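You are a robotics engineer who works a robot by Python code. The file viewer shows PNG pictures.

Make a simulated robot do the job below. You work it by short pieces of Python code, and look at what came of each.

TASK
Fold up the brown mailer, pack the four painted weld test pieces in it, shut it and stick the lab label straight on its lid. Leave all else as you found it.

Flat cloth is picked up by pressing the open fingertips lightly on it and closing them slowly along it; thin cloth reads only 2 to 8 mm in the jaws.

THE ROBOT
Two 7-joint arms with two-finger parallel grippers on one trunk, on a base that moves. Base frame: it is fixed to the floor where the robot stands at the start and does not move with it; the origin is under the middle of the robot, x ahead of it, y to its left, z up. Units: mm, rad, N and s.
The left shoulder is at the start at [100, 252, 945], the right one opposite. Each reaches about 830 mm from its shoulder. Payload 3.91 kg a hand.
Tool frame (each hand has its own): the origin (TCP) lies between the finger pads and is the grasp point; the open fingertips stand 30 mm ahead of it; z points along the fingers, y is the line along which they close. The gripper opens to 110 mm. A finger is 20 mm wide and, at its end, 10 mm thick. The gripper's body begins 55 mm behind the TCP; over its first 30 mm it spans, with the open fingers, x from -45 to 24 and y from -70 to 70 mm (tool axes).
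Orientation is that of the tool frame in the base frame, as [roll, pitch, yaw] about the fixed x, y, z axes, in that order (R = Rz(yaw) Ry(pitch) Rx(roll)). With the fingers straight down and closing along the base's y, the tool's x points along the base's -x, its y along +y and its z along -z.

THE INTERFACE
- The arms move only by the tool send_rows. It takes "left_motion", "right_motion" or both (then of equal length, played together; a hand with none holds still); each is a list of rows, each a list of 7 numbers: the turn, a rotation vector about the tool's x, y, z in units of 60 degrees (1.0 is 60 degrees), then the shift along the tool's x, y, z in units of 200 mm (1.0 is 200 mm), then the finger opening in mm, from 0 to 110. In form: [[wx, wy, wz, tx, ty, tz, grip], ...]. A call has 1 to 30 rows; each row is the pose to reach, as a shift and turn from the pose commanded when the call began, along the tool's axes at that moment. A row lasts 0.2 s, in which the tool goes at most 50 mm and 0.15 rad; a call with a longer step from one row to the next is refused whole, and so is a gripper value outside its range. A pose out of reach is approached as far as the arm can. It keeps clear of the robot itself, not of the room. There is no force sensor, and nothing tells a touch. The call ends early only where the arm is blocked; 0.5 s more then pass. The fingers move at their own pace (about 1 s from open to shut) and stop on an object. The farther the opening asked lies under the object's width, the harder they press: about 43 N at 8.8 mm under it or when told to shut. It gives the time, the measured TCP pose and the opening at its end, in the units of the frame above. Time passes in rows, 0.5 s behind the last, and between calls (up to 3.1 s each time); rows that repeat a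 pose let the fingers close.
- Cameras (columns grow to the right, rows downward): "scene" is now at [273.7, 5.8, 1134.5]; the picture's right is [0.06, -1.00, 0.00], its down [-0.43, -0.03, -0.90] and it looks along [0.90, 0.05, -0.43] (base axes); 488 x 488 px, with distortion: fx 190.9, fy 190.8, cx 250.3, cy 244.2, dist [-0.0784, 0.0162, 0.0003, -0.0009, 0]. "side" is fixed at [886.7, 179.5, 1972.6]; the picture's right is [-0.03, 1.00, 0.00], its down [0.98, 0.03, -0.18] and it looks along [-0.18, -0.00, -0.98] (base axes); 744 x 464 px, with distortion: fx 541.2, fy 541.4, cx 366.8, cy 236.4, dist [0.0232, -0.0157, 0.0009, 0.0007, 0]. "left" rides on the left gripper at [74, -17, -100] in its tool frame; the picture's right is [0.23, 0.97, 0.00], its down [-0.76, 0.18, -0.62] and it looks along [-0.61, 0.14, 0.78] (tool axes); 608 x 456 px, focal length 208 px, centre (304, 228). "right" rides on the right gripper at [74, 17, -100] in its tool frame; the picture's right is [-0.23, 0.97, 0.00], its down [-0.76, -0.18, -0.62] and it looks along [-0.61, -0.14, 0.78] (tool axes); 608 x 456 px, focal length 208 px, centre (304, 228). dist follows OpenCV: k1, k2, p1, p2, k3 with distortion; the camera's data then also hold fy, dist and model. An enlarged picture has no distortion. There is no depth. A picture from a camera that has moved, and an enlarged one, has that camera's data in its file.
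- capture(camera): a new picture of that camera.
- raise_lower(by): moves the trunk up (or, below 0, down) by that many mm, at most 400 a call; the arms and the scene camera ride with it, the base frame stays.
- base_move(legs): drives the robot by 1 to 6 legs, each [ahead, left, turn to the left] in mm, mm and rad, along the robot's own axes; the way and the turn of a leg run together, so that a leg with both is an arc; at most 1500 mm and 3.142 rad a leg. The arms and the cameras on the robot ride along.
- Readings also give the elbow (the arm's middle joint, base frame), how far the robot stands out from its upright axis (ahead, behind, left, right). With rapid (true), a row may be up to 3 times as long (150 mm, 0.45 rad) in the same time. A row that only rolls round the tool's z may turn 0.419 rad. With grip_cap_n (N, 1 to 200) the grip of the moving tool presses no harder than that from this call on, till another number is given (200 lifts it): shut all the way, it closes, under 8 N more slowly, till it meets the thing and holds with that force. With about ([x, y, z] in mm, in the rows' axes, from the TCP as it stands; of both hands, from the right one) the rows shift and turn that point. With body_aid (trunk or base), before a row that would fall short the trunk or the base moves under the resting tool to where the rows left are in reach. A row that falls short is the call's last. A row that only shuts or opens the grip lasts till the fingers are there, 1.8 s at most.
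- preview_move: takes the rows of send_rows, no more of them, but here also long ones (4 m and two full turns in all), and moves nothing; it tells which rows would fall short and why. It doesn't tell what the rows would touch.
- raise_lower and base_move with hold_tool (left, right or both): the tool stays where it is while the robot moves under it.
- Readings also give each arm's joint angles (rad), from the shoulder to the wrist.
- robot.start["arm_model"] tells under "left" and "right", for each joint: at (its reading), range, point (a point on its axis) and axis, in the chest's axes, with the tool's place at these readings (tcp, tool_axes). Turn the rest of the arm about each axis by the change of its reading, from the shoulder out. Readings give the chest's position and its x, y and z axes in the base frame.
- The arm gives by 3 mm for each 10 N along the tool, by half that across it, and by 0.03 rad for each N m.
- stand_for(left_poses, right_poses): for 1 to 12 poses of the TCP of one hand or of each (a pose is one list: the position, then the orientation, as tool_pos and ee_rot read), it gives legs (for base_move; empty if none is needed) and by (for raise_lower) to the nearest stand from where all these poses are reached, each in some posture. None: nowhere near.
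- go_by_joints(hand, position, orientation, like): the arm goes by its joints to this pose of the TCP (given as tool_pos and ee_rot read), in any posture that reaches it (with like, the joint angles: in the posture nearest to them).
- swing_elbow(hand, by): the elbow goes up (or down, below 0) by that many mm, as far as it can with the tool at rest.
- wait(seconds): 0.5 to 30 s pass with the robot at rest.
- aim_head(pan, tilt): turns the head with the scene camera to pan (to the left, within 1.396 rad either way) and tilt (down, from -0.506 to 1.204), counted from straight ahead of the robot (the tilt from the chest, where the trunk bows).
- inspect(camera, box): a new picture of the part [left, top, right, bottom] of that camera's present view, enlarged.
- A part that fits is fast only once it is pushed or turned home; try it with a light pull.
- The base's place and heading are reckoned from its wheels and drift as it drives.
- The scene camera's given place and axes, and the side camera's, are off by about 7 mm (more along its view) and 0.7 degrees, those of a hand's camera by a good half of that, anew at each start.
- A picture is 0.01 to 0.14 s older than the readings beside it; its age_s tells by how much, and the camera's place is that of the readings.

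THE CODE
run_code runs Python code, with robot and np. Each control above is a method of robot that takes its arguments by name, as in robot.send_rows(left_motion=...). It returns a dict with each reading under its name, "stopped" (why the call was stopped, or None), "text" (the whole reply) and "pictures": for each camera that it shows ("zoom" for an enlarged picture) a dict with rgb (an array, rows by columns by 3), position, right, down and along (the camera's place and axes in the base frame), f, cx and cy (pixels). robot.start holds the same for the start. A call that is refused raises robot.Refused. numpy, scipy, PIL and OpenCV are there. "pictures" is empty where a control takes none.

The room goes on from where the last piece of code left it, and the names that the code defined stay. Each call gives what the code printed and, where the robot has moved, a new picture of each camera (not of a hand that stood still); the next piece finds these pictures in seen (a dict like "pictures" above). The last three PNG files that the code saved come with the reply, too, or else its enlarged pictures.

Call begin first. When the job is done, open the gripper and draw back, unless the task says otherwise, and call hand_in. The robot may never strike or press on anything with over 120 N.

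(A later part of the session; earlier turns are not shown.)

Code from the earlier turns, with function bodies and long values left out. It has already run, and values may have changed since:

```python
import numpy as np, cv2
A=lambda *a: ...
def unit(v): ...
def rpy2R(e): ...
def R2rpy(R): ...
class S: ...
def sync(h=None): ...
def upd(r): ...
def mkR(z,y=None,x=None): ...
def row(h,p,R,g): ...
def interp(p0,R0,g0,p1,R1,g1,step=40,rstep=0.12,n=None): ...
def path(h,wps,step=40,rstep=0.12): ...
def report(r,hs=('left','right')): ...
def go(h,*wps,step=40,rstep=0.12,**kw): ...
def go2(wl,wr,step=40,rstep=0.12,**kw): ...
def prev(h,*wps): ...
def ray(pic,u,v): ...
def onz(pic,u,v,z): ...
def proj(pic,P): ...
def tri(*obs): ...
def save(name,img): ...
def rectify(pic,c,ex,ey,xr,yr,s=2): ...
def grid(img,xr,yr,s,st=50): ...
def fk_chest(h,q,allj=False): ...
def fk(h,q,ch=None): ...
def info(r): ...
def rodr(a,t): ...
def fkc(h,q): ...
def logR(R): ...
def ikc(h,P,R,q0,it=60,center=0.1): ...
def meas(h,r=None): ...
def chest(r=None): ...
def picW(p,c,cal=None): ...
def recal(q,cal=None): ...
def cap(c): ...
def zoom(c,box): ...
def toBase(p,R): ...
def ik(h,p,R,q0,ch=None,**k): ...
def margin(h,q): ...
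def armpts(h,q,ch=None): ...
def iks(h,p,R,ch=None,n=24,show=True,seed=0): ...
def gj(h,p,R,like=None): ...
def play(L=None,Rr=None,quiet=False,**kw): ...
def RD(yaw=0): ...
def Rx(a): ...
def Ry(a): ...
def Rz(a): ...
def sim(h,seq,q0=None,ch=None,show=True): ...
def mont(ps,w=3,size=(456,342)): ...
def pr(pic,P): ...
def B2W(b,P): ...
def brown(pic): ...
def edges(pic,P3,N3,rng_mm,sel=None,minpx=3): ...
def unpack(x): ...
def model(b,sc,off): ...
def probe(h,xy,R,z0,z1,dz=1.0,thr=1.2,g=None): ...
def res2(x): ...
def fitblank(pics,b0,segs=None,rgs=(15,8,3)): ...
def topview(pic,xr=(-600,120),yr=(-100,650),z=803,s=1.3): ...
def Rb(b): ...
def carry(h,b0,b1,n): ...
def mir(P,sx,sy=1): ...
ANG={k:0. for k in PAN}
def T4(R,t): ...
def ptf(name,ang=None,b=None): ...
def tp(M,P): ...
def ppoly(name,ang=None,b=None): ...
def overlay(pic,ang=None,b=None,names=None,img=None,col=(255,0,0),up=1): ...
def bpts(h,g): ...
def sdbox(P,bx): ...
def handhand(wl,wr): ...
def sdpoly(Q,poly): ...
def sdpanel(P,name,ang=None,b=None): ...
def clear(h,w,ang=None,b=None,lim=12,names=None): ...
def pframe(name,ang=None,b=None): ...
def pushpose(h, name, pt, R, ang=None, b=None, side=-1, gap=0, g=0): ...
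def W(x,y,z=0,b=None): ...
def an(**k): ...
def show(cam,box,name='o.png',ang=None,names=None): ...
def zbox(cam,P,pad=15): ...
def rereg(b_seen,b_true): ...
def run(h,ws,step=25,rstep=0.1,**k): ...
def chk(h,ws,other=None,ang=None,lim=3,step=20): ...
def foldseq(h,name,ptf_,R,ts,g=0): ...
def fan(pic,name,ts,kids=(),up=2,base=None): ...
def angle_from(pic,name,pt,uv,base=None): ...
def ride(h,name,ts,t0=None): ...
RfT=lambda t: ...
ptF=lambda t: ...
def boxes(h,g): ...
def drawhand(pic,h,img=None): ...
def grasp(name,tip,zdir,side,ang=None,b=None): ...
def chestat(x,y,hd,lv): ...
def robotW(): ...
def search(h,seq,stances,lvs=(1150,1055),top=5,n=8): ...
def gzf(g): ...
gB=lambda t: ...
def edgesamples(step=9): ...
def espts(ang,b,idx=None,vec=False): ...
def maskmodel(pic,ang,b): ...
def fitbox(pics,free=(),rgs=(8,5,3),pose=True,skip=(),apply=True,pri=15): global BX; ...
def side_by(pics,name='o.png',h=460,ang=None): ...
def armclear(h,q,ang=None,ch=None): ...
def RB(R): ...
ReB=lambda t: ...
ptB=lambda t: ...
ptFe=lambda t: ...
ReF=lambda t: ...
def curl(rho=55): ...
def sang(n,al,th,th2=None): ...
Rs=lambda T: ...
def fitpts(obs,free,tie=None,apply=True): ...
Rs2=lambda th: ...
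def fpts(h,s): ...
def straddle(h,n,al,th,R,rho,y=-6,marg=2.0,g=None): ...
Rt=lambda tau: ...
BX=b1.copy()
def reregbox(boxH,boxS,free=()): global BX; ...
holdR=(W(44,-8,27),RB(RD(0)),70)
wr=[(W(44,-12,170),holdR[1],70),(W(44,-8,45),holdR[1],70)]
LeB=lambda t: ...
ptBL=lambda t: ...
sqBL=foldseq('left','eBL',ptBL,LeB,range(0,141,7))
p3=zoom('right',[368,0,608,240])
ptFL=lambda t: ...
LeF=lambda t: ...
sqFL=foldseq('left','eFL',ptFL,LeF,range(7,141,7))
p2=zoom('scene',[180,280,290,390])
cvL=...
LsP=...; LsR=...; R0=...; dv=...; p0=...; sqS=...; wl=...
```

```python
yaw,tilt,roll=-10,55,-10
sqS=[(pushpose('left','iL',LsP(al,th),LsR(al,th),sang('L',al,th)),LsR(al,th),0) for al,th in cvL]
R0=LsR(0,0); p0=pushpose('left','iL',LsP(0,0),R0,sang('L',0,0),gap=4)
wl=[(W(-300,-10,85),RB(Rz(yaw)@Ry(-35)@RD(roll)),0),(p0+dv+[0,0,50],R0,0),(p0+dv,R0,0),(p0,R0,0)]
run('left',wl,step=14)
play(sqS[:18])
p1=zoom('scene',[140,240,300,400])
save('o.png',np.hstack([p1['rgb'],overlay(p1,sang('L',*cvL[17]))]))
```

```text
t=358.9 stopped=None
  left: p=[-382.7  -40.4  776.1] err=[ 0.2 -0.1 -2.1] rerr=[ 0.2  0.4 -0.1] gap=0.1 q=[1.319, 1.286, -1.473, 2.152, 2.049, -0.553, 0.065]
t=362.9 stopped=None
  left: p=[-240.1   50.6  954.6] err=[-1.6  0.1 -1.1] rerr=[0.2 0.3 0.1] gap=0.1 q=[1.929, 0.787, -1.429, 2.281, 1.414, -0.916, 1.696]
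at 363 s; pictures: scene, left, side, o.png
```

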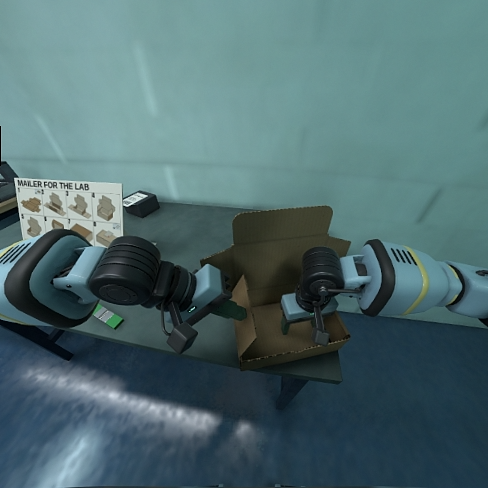

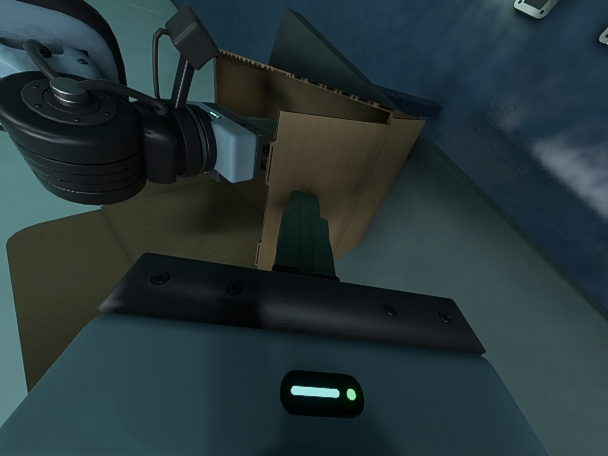

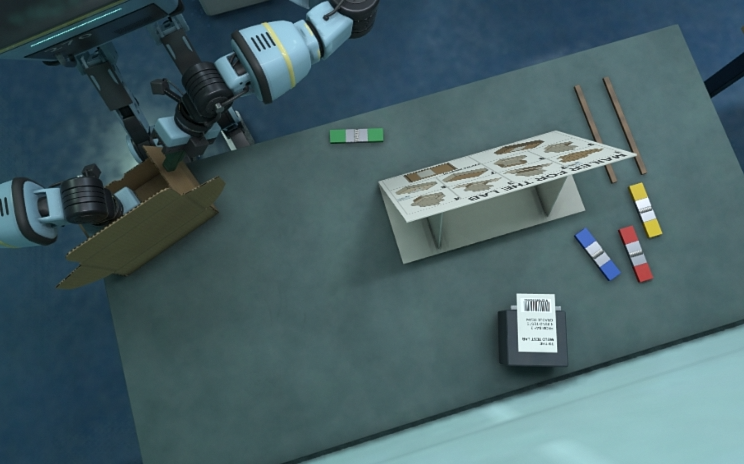

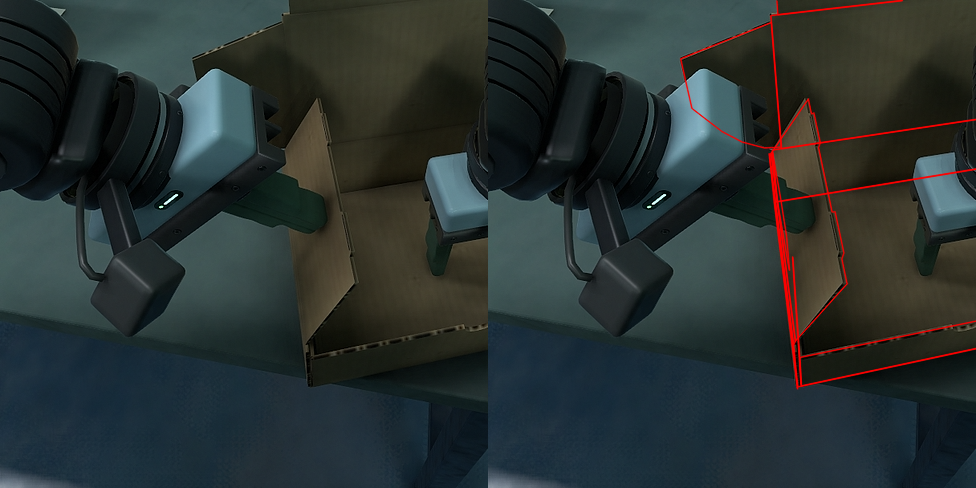

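```python
play(sqS[18:]+[sqS[-1]])
back=[(90,45),(88,38),(80,32),(70,27),(60,22),(54,18)]
play([(pushpose('left','iL',(-252,-12),LsR(al,th),sang('L',al,th)),LsR(al,th),0) for al,th in back])
go('left',(W(-228,-6,128),RB(Ry(-46)@RD(0)),84),step=15)
ANG.update(oL=62.5,bL=27,iL=27)
pH=zoom('scene',[150,190,380,400]); pL=cap('left')
fitbox([pH],['F','B','lid','oL','iL'],rgs=(6,4,3)); side_by([pH,pL])
```

```text
t=365.4 stopped=None
  left: p=[-196.6   64.6  904.3] err=[ 0.2 -1.1 -1.5] rerr=[ 0.1 -0.2 -0.2] gap=0.1 q=[2.023, 0.463, -1.569, 2.07, 1.408, -1.183, 1.812]
t=367.0 stopped=None
  left: p=[-310.4   24.7  938.8] err=[ 1.3 -0.2 -0.9] rerr=[ 0.  -0.1  0. ] gap=0.1 q=[1.806, 1.093, -1.398, 2.344, 1.634, -0.775, 1.295]
t=368.0 stopped=None
  left: p=[-343.3   18.4  924.7] err=[-0.8 -0.4 -3.3] rerr=[ 0.1 -0.1 -0.1] gap=84.5 q=[1.782, 1.185, -1.4, 2.36, 1.634, -0.792, 1.26]
box [-130.8  102.8   20.2] {'F': (86.7, 0.5), 'B': (86.5, 0.8), 'lid': (1.1, 1.1), 'oL': (63.8, 0.2), 'iL': (31.0, 3.3)} n [157] med 0.32
at 368 s; pictures: scene, left, side, o.png
```

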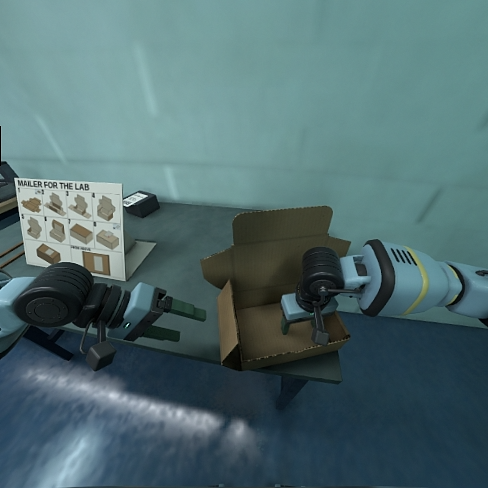

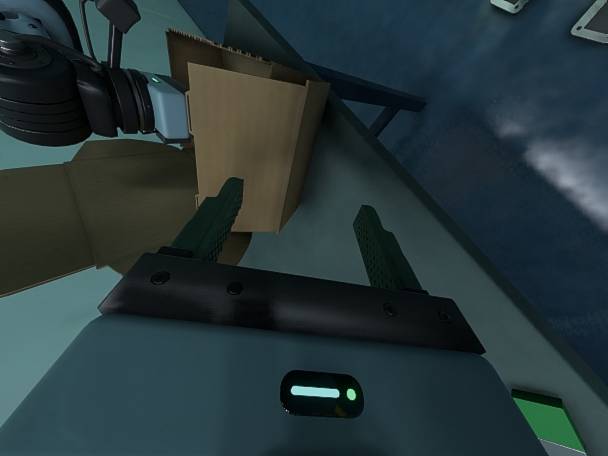

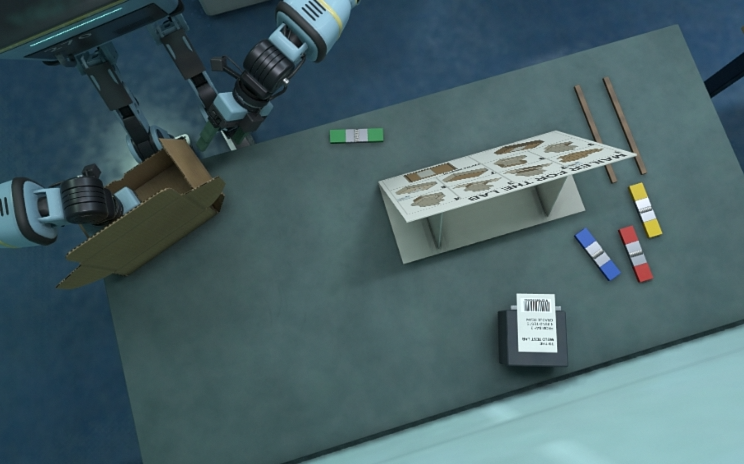

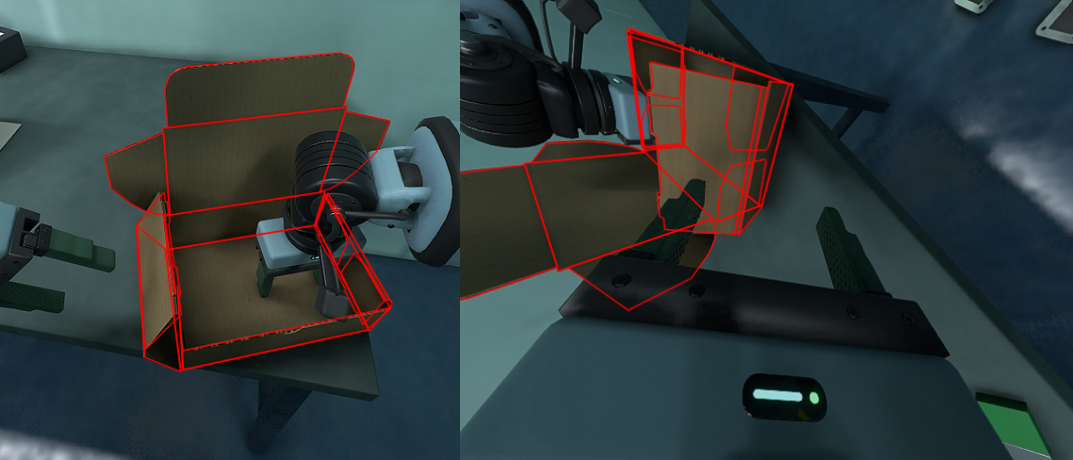

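```python
Lt=lambda tau:RB(Ry(-tau)@RD(0))
schedL=[(62,27,46,48),(70,27,46,48),(78,27,46,48),(85,28,46,48),(89,31,46,48),(90,36,45,48),(90,41,44,48),(90,46,42,48),(90,51,38,50),(90,56,33,52),(90,61,27,53),(90,66,20,54),(90,70,14,54),(90,74,9,53)]
sqT=[]; gl=84
for al,th,tau,rho in schedL:
    w,gm=straddle('left','L',al,th,Lt(tau),rho,marg=1.5)
    if th>44 and gm<=gl-3: gl=gm
    w,_=straddle('left','L',al,th,Lt(tau),rho,g=gl); sqT.append(w)
print([(Rz(-BX[2])@(w[0]-W(0,0,0)),w[2]) for w in sqT[-4:]],min(handhand(w,holdR) for w in sqT),[clear('left',w,lim=8,names=['dL','lid','F']) for w in sqT[6:10]])
sim('left',sqT)
play(sqT)
fin=[(W(-109.5,-6,59),Lt(5),33),(W(-110.5,-6,59.5),Lt(2),27),(W(-112,-6,60.5),Lt(0),21),(W(-114,-6,61.5),Lt(0),15)]
play(fin)
go('left',(W(-115,-6,61.5),Lt(0),0,6),grip_cap_n=200)
pL2=zoom('right',[368,20,608,260]); pR=zoom('left',[190,20,410,185])
save('o2.png',np.hstack([pL2['rgb'],pR['rgb']]))
```

```text
[(array([-107.9,   -6. ,   68.1]), 61.0), (array([-106.9,   -6. ,   65.6]), 53.5), (array([-106.4,   -6. ,   64.2]), 46.5), (array([-106.9,   -6. ,   63.2]), 39.0)] (34.5, 'body', 'body2') [[], [], [], []]
left worst err 0.0 min margins [1.05, 0.82, 1.01, 0.18, 1.39, 0.57, 1.23] end q [1.92, 0.42, -1.55, 2.0, 1.38, -1.43, 1.77]
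t=371.3 stopped=None
  left: p=[-228.8   61.1  862.4] err=[ 0.3  0.8 -0.8] rerr=[-0.  -0.2 -0.1] gap=38.7 q=[1.993, 0.424, -1.632, 2.005, 1.421, -1.361, 1.78]
t=372.7 stopped=None
  left: p=[-234.3   58.1  861.2] err=[ 1.4  0.2 -0.3] rerr=[ 0.3 -0.8 -0.2] gap=17.8 q=[2.025, 0.356, -1.66, 1.95, 1.471, -1.475, 1.787]
t=374.5 stopped=None
  left: p=[-236.9   57.4  860.3] err=[-0.3 -0.2 -1.2] rerr=[ 0.1 -0.1 -0.1] gap=8.2 q=[2.03, 0.358, -1.663, 1.951, 1.477, -1.489, 1.789]
at 375 s; pictures: scene, left, side, o2.png
```

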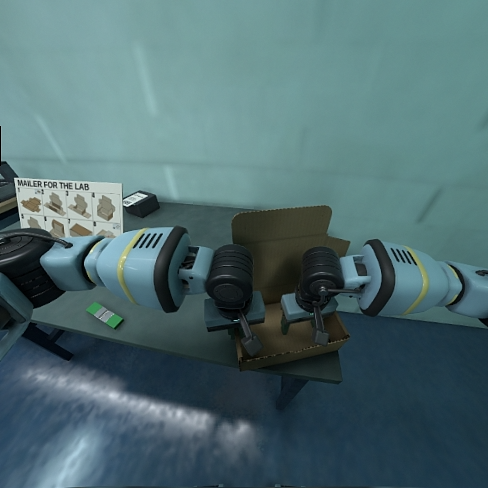

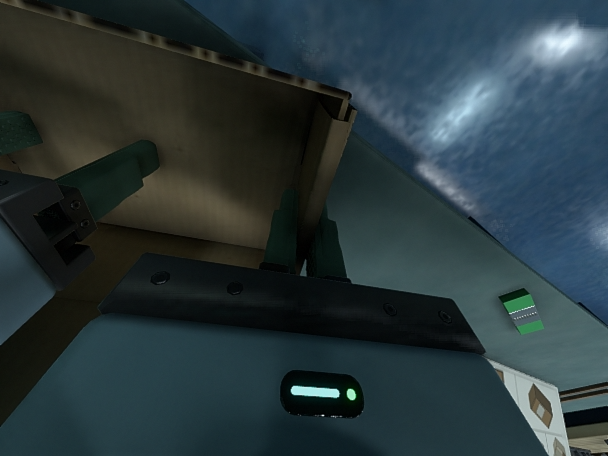

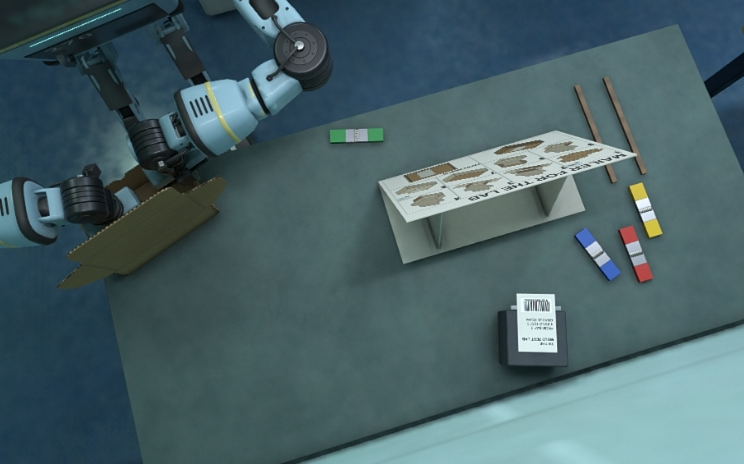

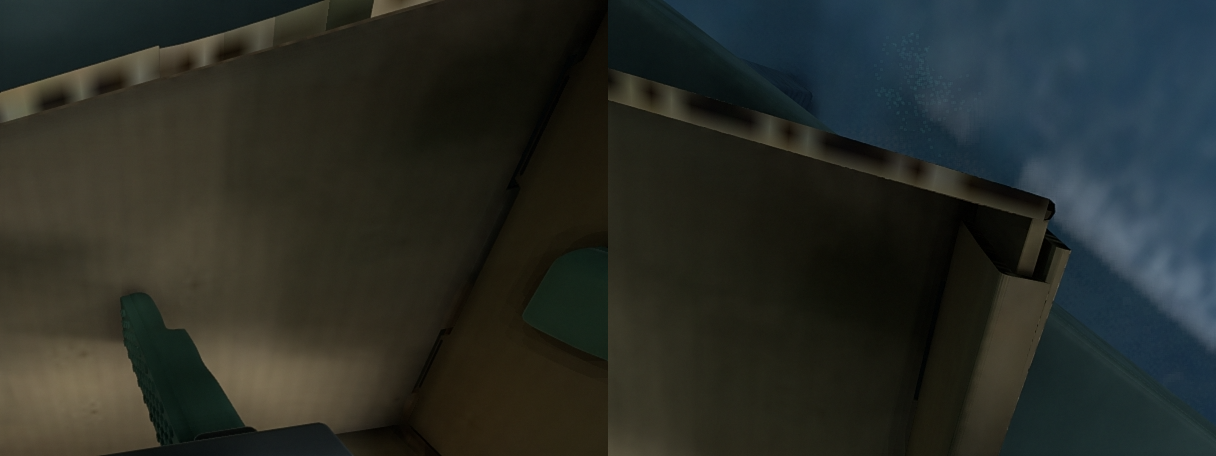

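```python
go('left',(W(-115.3,-6,59.5),Lt(0),0,2),(None,None,14,3),(None,None,22,3),(None,None,36,3))
pL2=zoom('right',[368,20,608,260]); pR=zoom('left',[190,20,410,185])
save('o2.png',np.hstack([pL2['rgb'],pR['rgb']]))
```

```text
t=377.4 stopped=None
  left: p=[-236.8   58.3  857.2] err=[ 0.1  0.9 -2.3] rerr=[ 0.2 -0.  -0.1] gap=36.1 q=[2.023, 0.356, -1.669, 1.953, 1.464, -1.484, 1.794]
at 377 s; pictures: scene, left, side, o2.png
```

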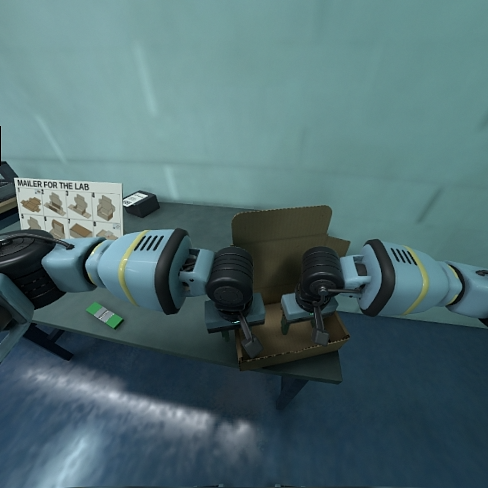

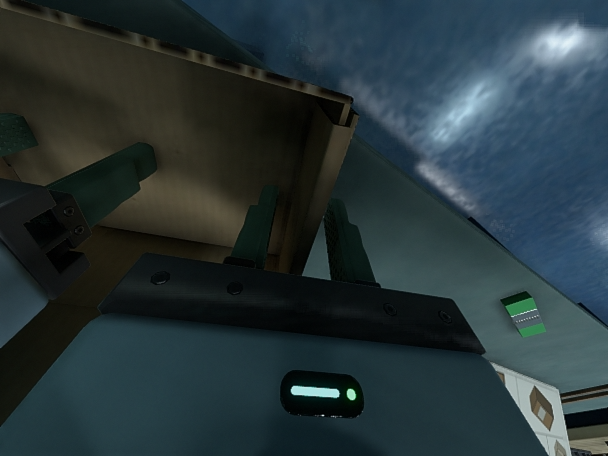

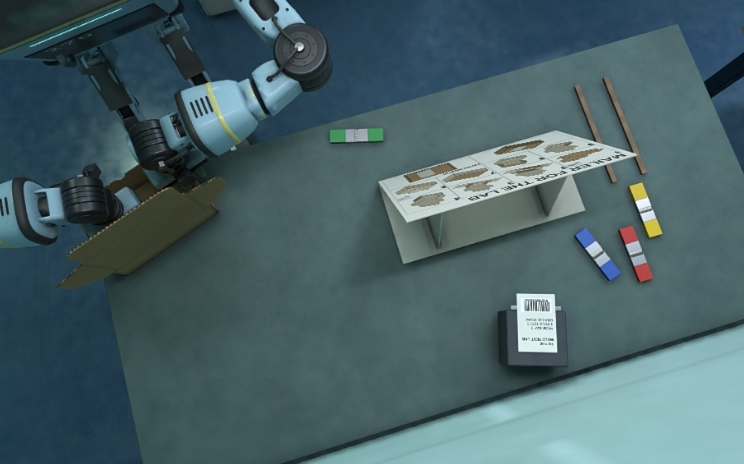

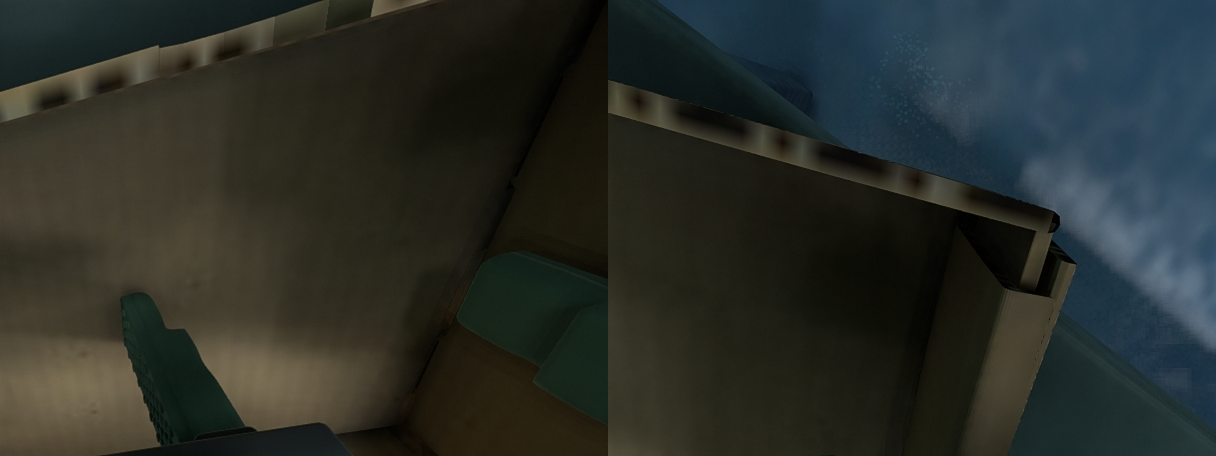

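```python
ANG.update(oL=90,bL=90,iL=90,eFL=90,eBL=90,oR=90,iR=90)
go('right',(W(44,-12,150),),step=25); go('right',(W(190,-110,230),),step=30)
go('left',(W(-115.5,-6,68),Lt(0),20,2),(None,None,0,6),grip_cap_n=20)
b1=A(-200,128,0,803); sq=carry('left',BX,b1,16); sim('left',sq); play(sq); BX=b1.copy()
go('left',(None,None,36,4)); go('left',(W(-116,-6,160),),step=20)
go('left',([-560,20,990],RD(-103),70),step=30)
pS=zoom('side',[60,110,300,290]); pH=zoom('scene',[110,180,340,400])
fitbox([pH,pS],['F','B','lid','oR','oL'],rgs=(10,5,3)); side_by([pH,pS])
pG=cap('left'); pG2=zoom('side',[320,110,400,160])
```

```text
t=379.3 stopped=None
  right: p=[-86.5 108.4 950.5] err=[-1.2  1.7  0.5] rerr=[ 0.   0.1 -0.2] gap=69.6 q=[2.073, 0.616, -1.431, 2.026, -1.525, 1.689, -1.915]
t=381.2 stopped=None
  right: p=[  83.7   66.1 1030.6] err=[-1.8  1.1  0.6] rerr=[ 0.1  0.2 -0.2] gap=69.6 q=[2.225, 1.161, -1.299, 2.281, -1.26, 1.827, -2.159]
t=383.9 stopped=None
  left: p=[-236.4   57.8  866.5] err=[ 0.7  0.4 -1.5] rerr=[ 0.4  0.2 -0. ] gap=8.9 q=[2.042, 0.356, -1.663, 1.957, 1.485, -1.487, 1.794]
left worst err 0.0 min margins [0.89, 0.77, 0.87, 0.56, 1.33, 0.53, 1.25] end q [2.07, 0.5, -1.69, 1.8, 1.53, -1.45, 1.13]
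t=387.5 stopped=None
  left: p=[-315.2  122.4  867.1] err=[ 0.3  0.4 -0.9] rerr=[0.2 0.  0.2] gap=8.9 q=[2.042, 0.506, -1.651, 1.798, 1.504, -1.478, 1.138]
t=388.9 stopped=None
  left: p=[-315.   122.7  867.3] err=[ 0.5  0.7 -0.7] rerr=[ 0.3 -0.  -0.3] gap=35.8 q=[2.042, 0.506, -1.651, 1.796, 1.504, -1.478, 1.129]
t=390.5 stopped=None
  left: p=[-314.5  120.   960.2] err=[ 1.5 -2.   0.2] rerr=[ 0.3  0.  -0.3] gap=35.6 q=[2.199, 0.508, -1.569, 1.801, 1.676, -1.602, 1.127]
t=394.0 stopped=None
  left: p=[-562.3   19.5  989.7] err=[-2.3 -0.5 -0.3] rerr=[-0.1  0.1 -0.1] gap=69.4 q=[2.185, 1.258, -1.438, 2.061, 1.707, -1.756, -1.145]
box [-203.8  127.9   -0.1] {'F': (86.5, 0.3), 'B': (87.0, 0.2), 'lid': (0.5, 0.3), 'oR': (90.0, 0.2), 'oL': (88.5, 0.2)} n [190, 175] med 0.39
at 394 s; pictures: scene, right, left, side, o.png
```

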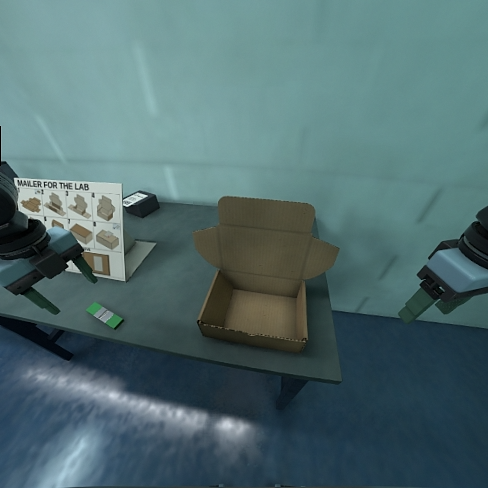

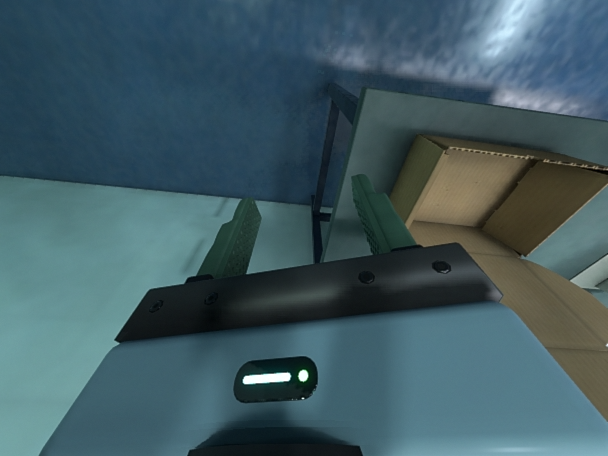

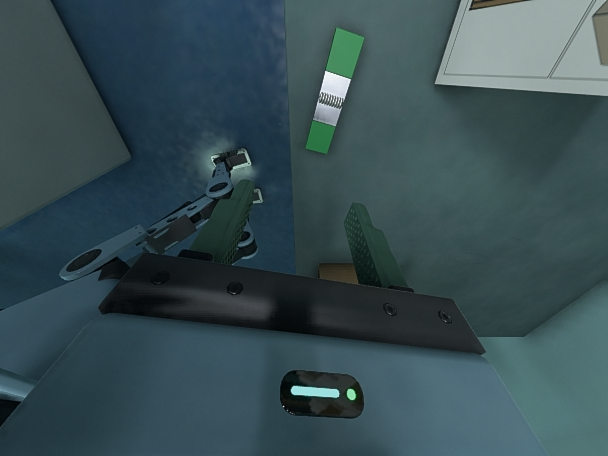

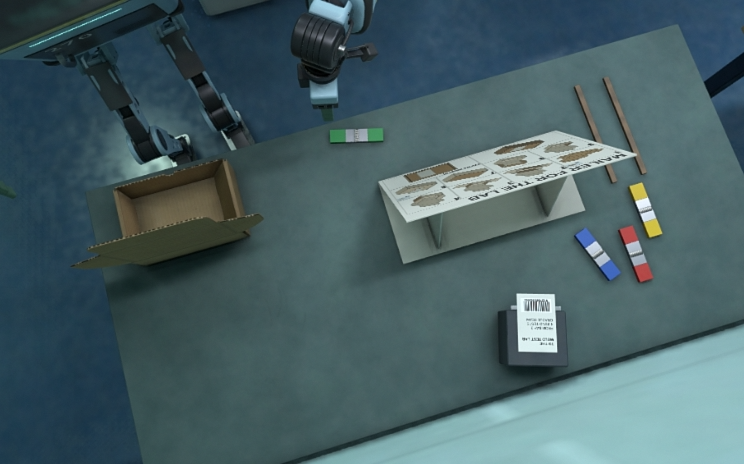

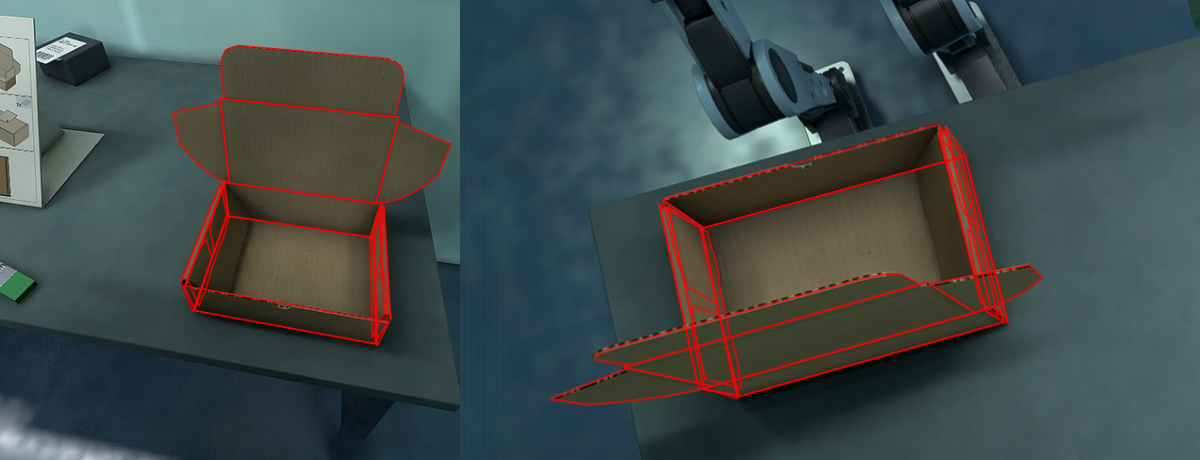

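```python
pa=zoom('right',[420,120,608,260]); pb=zoom('scene',[190,260,270,340]); pc=zoom('side',[175,150,265,230])
```

```text
at 394 s; pictures: 379_zoom.png, 380_zoom.png, 381_zoom.png
```

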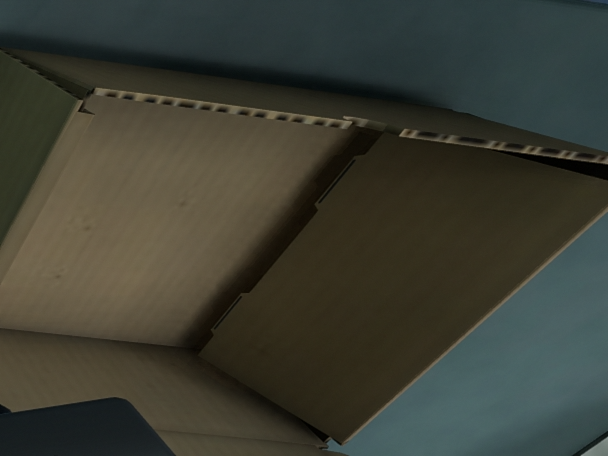

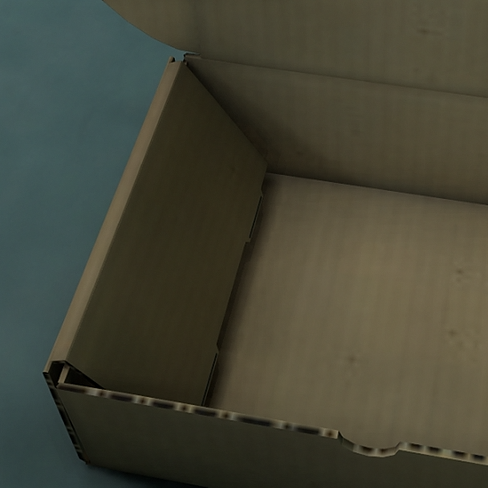

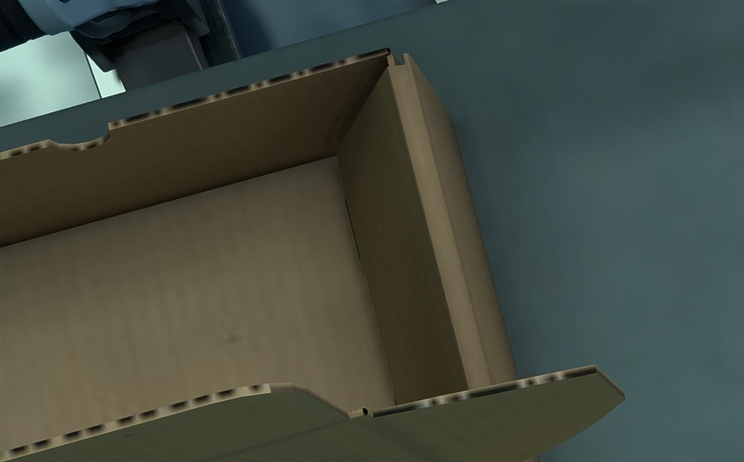

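```python
go('left',(W(-108,-6,170),Lt(0),50),step=30)
go('left',(W(-108,-6,58),Lt(0),50),step=15)
go('left',(W(-109,-6,58),None,36,2),(W(-111,-6,58.5),None,26,2),(W(-113.5,-6,59),None,16,2),(W(-115,-6,59),None,0,6),grip_cap_n=200)
pa=zoom('right',[450,130,570,220])
go('left',(W(-115.3,-6,57),None,0,3),(None,None,14,3),(None,None,22,3),(None,None,36,3))
pb=zoom('right',[450,130,570,220]); pc=zoom('left',[280,70,380,145])
```

```text
t=397.6 stopped=None
  left: p=[-312.   123.2  967.6] err=[-0.2  1.  -2.4] rerr=[-0.1  0.  -0. ] gap=50.1 q=[2.234, 0.494, -1.562, 1.778, 1.707, -1.62, 1.126]
t=399.6 stopped=None
  left: p=[-311.6  122.4  855. ] err=[ 0.2  0.2 -3. ] rerr=[ 0.1 -0.1 -0.1] gap=50.3 q=[2.044, 0.492, -1.672, 1.784, 1.504, -1.461, 1.131]
t=402.9 stopped=None
  left: p=[-319.2  122.8  856.8] err=[-0.4  0.6 -2.2] rerr=[-0.1 -0.1 -0.2] gap=8.5 q=[2.044, 0.511, -1.669, 1.792, 1.504, -1.463, 1.119]
t=406.0 stopped=None
  left: p=[-319.5  123.   854.5] err=[-0.3  0.8 -2.5] rerr=[-0.1 -0.1 -0.2] gap=35.5 q=[2.04, 0.511, -1.67, 1.791, 1.501, -1.459, 1.119]
at 406 s; pictures: scene, left, side, 385_zoom.png, 387_zoom.png, 388_zoom.png
```

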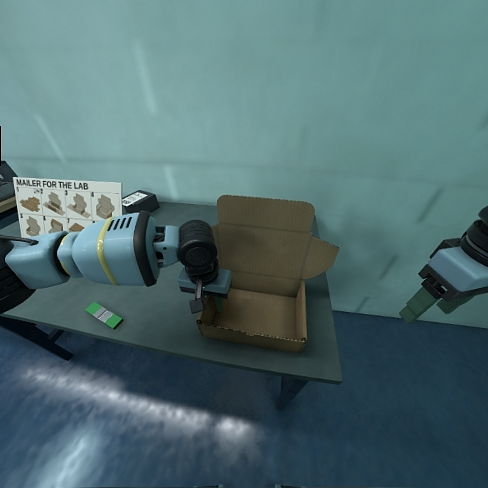

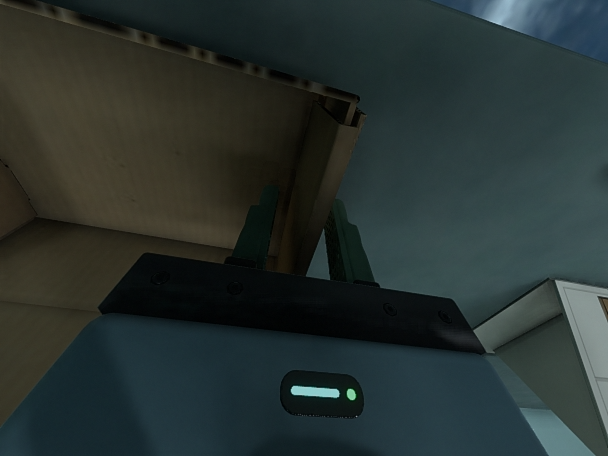

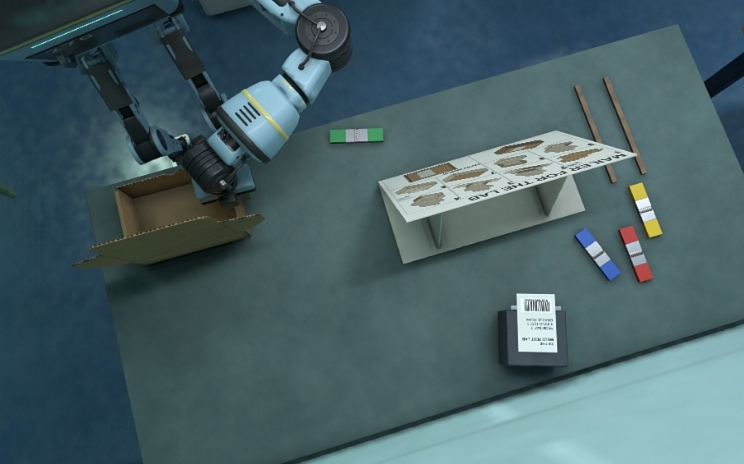

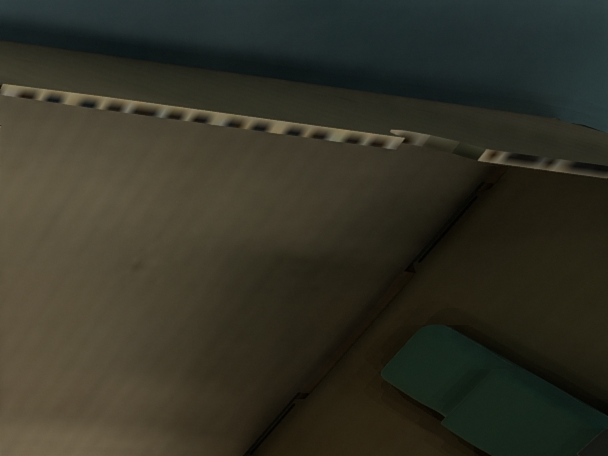

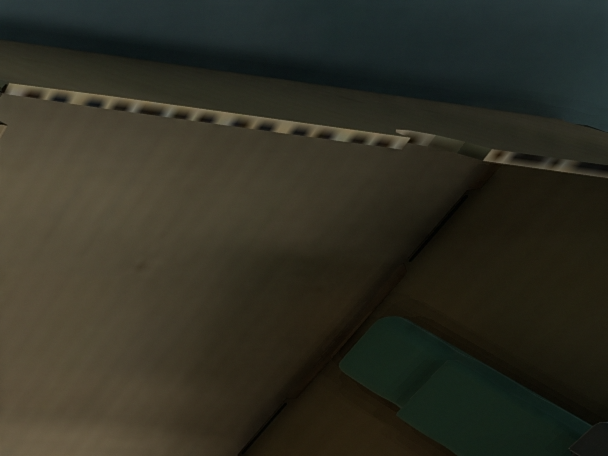

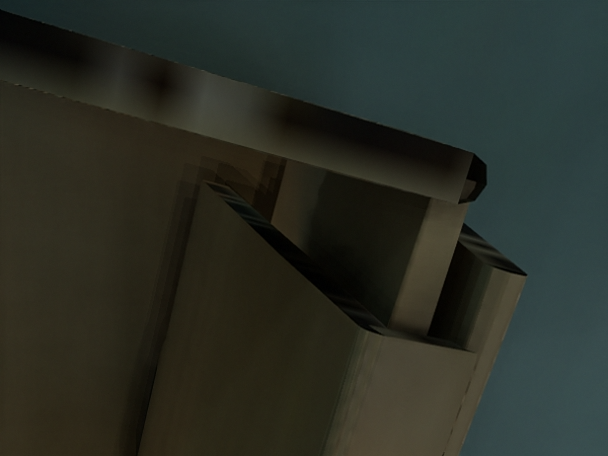

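```python
def bright(p,g=2.2): 
    im=p['rgb'] if isinstance(p,dict) else p
    return np.clip(255*(im/255.)**0.8*g*0.8,0,255).astype(np.uint8)
go('left',(W(-115.3,-6,135),None,36),step=20); go('left',(W(-200,-30,170),None,0),step=25)
Rv=RB(Ry(15)@RD(60))
ws=[(W(60,-25,190),Rv,110),(W(10,-5,135),Rv,110)]; chk('right',ws,lim=15); run('right',ws,step=25)
def wallshots(sx,cam):
    out=[]
    for y in (-40,40):
        out.append(bright(zoom(cam,zbox(cam,[W(sx*112,y-22,2),W(sx*112,y+22,2),W(sx*112,y,14)],6))))
    return out
a=wallshots(-1,'right'); save('o.png',np.hstack(a))
```

```text
t=407.4 stopped=None
  left: p=[-320.4  121.7  932.4] err=[-1.3 -0.5 -2.6] rerr=[-0.1 -0.1 -0.2] gap=35.5 q=[2.166, 0.518, -1.588, 1.805, 1.637, -1.574, 1.119]
t=408.7 stopped=None
  left: p=[-404.9   99.3  968.3] err=[-1.   1.  -1.7] rerr=[ 0.1 -0.1 -0.2] gap=0.0 q=[2.232, 0.766, -1.555, 1.915, 1.702, -1.641, 0.986]
right worst err 0.0 min margins [0.7, 0.84, 1.05, 0.24, 1.32, 0.21, 0.4] end q [2.11, 0.44, -1.52, 1.86, -1.54, 1.36, -2.61]
  near: {('body', 'lid'): 14.2} hands: (107.7, 'body', 'body')
t=412.0 stopped=None
  right: p=[-195.3  124.3  935.7] err=[-1.5  1.3  0.7] rerr=[-0.  -0.1 -0.2] gap=109.7 q=[1.984, 0.421, -1.396, 1.847, -1.63, 1.463, -2.608]
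at 412 s; pictures: scene, right, left, side, o.png
```

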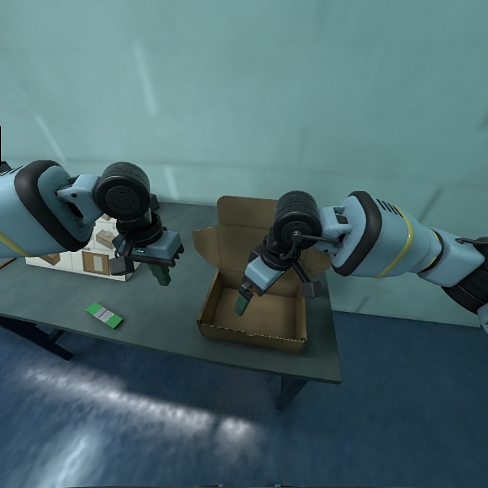

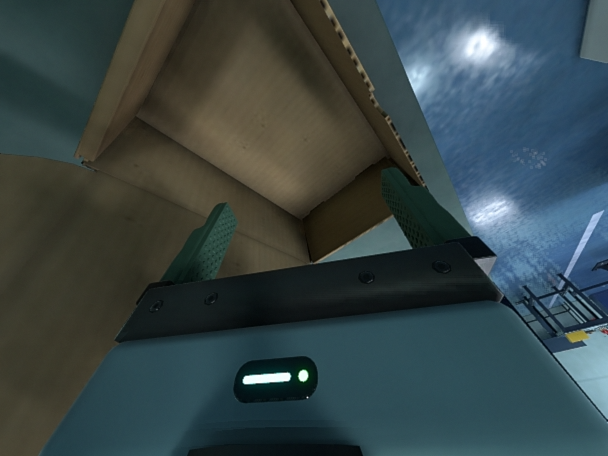

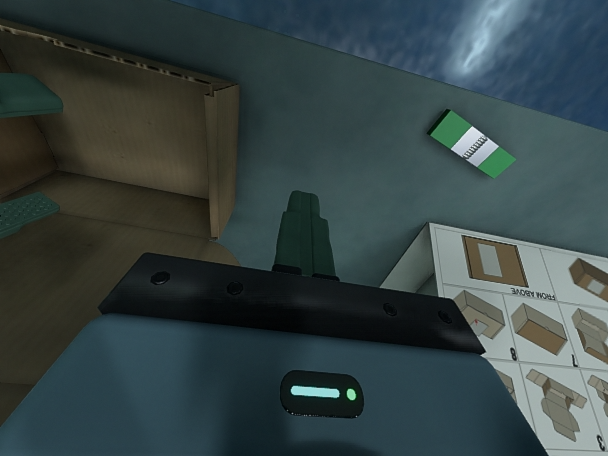

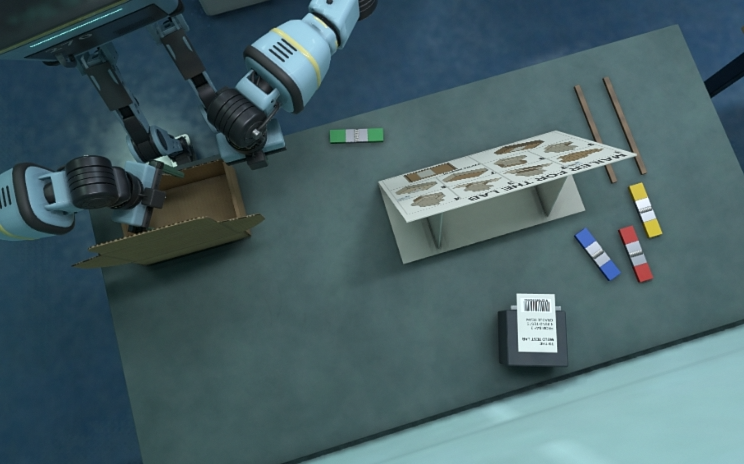

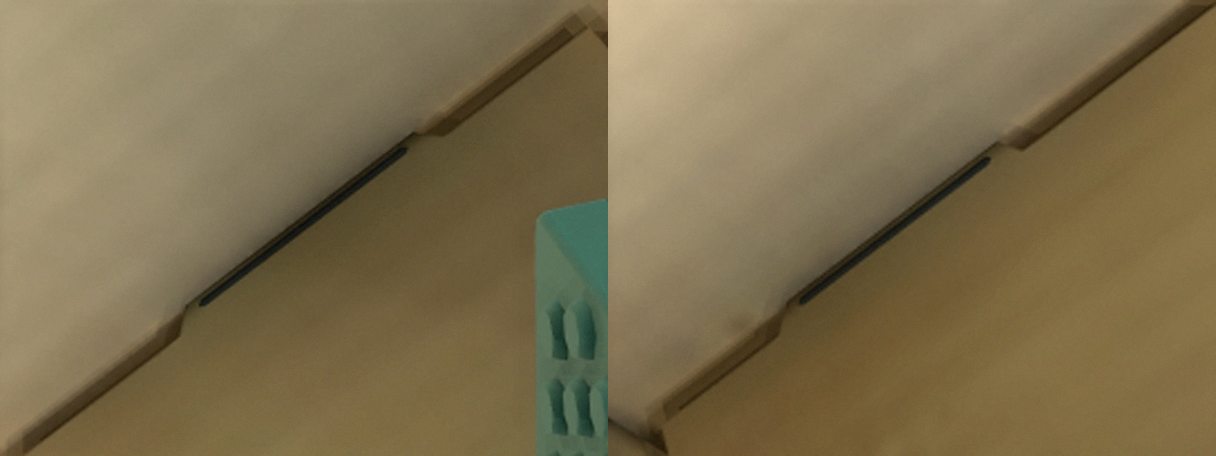

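```python
go('right',(W(40,-10,140),),step=20)
ws=[(W(-111,-4,150),Lt(0),0),(W(-111,-4,118),Lt(0),0)]; chk('left',ws); run('left',ws,step=15)
ims=[]
for z in (112,108,104,101):
    go('left',(W(-111,-4,z),None,None,3))
    if z in (108,101): ims.append(bright(zoom('right',zbox('right',[W(-112,18,2),W(-112,62,2),W(-112,40,14)],6))))
go('left',(W(-111,-4,125),None,None,5))
ims.append(bright(zoom('right',zbox('right',[W(-112,18,2),W(-112,62,2),W(-112,40,14)],6))))
save('o.png',np.hstack(ims))
```

```text
t=412.8 stopped=None
  right: p=[-167.   118.2  941.5] err=[-3.2  0.3  1.5] rerr=[ 0.1  0.  -0.2] gap=109.7 q=[1.981, 0.511, -1.377, 1.934, -1.611, 1.473, -2.611]
left worst err 0.0 min margins [0.74, 0.9, 0.91, 0.61, 1.17, 0.39, 1.88] end q [2.17, 0.5, -1.66, 1.8, 1.63, -1.51, 1.12]
  near: {} hands: (56.0, 'body', 'blk')
t=415.2 stopped=None
  left: p=[-314.8  124.8  916.6] err=[-0.   0.6 -1.4] rerr=[-0.1 -0.1 -0.1] gap=0.0 q=[2.15, 0.506, -1.614, 1.794, 1.616, -1.545, 1.119]
t=415.8 stopped=None
  left: p=[-316.   124.8  912. ] err=[-1.2  0.6  0. ] rerr=[ 0.1  0.1 -0.2] gap=0.0 q=[2.142, 0.506, -1.618, 1.792, 1.606, -1.539, 1.119]
t=416.6 stopped=None
  left: p=[-314.8  126.5  912. ] err=[0.  2.3 4. ] rerr=[ 0.2  0.1 -0.2] gap=0.0 q=[2.14, 0.504, -1.616, 1.794, 1.602, -1.538, 1.121]
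t=417.5 stopped=None
  left: p=[-315.1  124.4  911.3] err=[-0.3  0.2  7.3] rerr=[ 0.4 -0.  -0.1] gap=0.0 q=[2.138, 0.503, -1.616, 1.792, 1.6, -1.536, 1.121]
t=418.3 stopped=None
  left: p=[-314.7  124.3  911.1] err=[ 0.1  0.1 10.1] rerr=[ 0.3  0.  -0.1] gap=0.0 q=[2.136, 0.503, -1.616, 1.792, 1.597, -1.536, 1.122]
t=419.7 stopped=None
  left: p=[-314.7  124.9  923.7] err=[ 0.1  0.7 -1.3] rerr=[-0.  -0.1 -0.2] gap=0.0 q=[2.154, 0.506, -1.597, 1.796, 1.623, -1.562, 1.122]
at 420 s; pictures: scene, right, left, side, o.png
```

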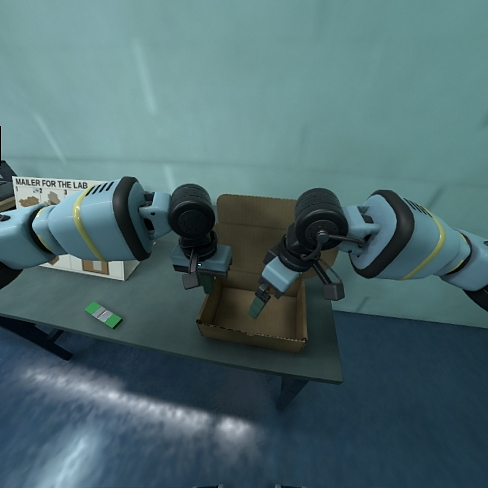

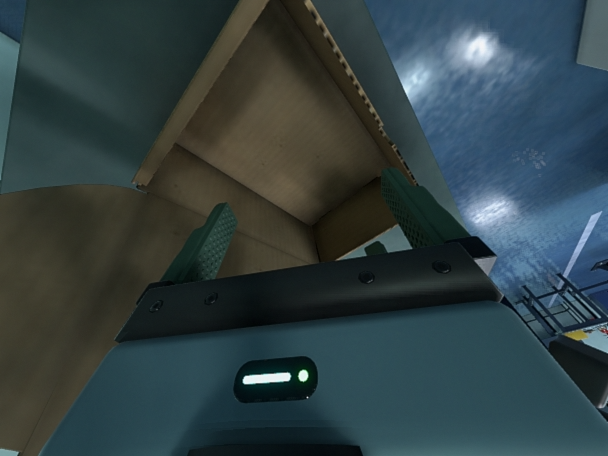

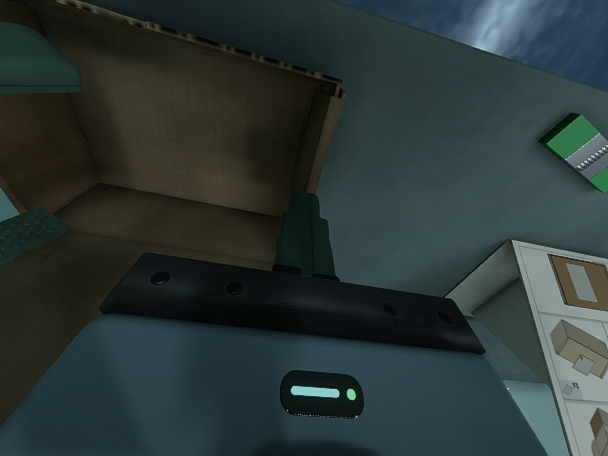

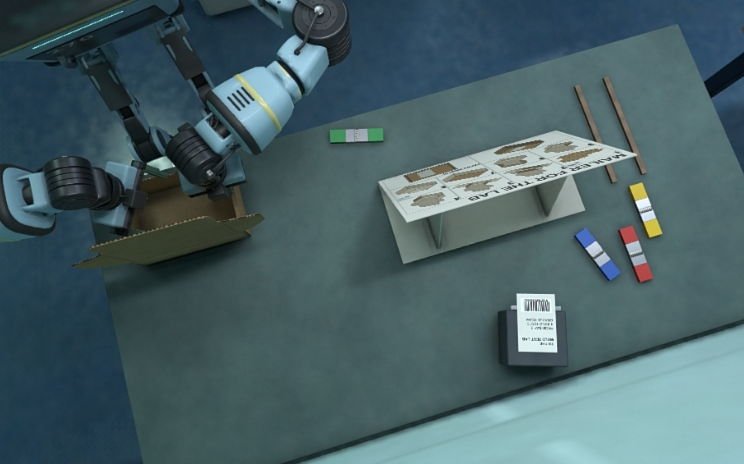

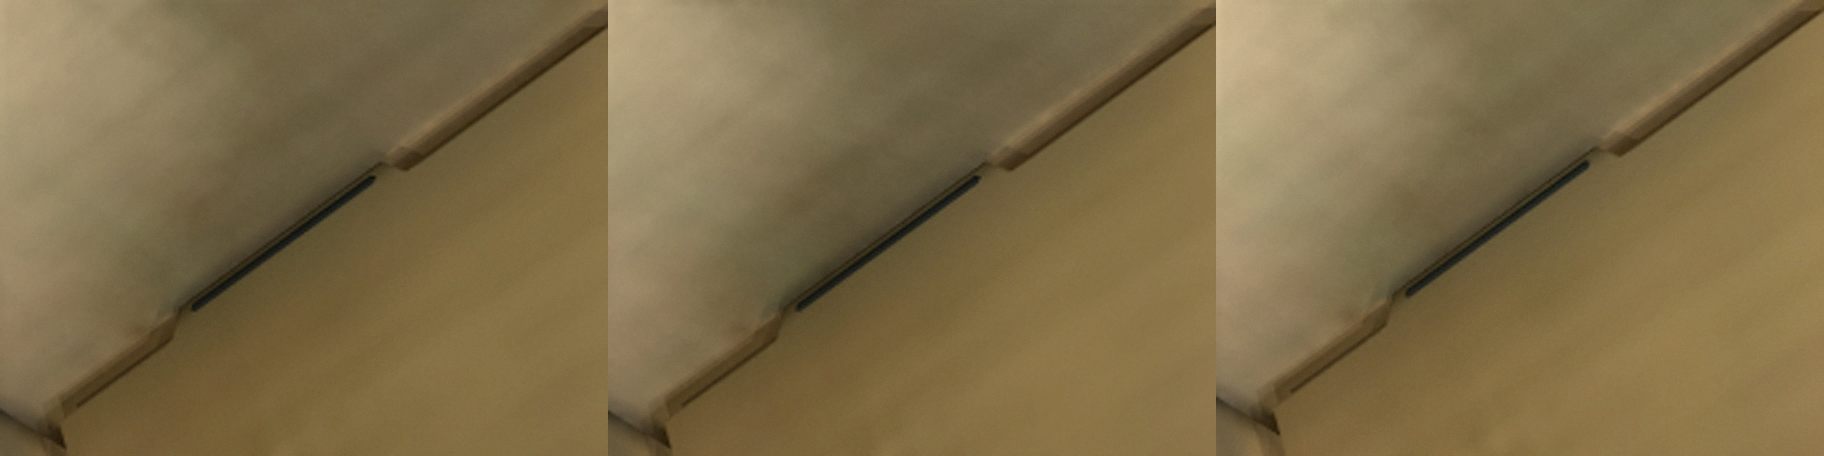

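```python
go('right',(W(200,-60,200),RB(RD(10)),70),step=25)
Lv=RB(Ry(-15)@RD(-60))
ws=[(W(-90,-20,170),Lv,110),(W(-20,-10,140),Lv,110)]; chk('left',ws,lim=12); run('left',ws,step=25)
a=wallshots(1,'left'); save('o.png',np.hstack(a))
```

```text
t=421.7 stopped=None
  right: p=[  -6.    67.7 1002.1] err=[-2.1  0.2  2.1] rerr=[ 0.1 -0.  -0. ] gap=70.0 q=[2.128, 0.866, -1.307, 2.246, -1.363, 1.782, -1.744]
left worst err 0.0 min margins [0.82, 0.8, 0.97, 0.65, 1.11, 0.48, 1.99] end q [2.08, 0.4, -1.51, 1.77, 1.67, -1.39, 0.15]
  near: {} hands: (121.3, 'body', 'body')
t=425.3 stopped=None
  left: p=[-221.6  118.7  938.1] err=[ 2.2  0.7 -1.9] rerr=[ 0.   0.1 -0.2] gap=110.0 q=[2.047, 0.394, -1.48, 1.77, 1.648, -1.412, 0.154]
at 425 s; pictures: scene, right, left, side, o.png
```

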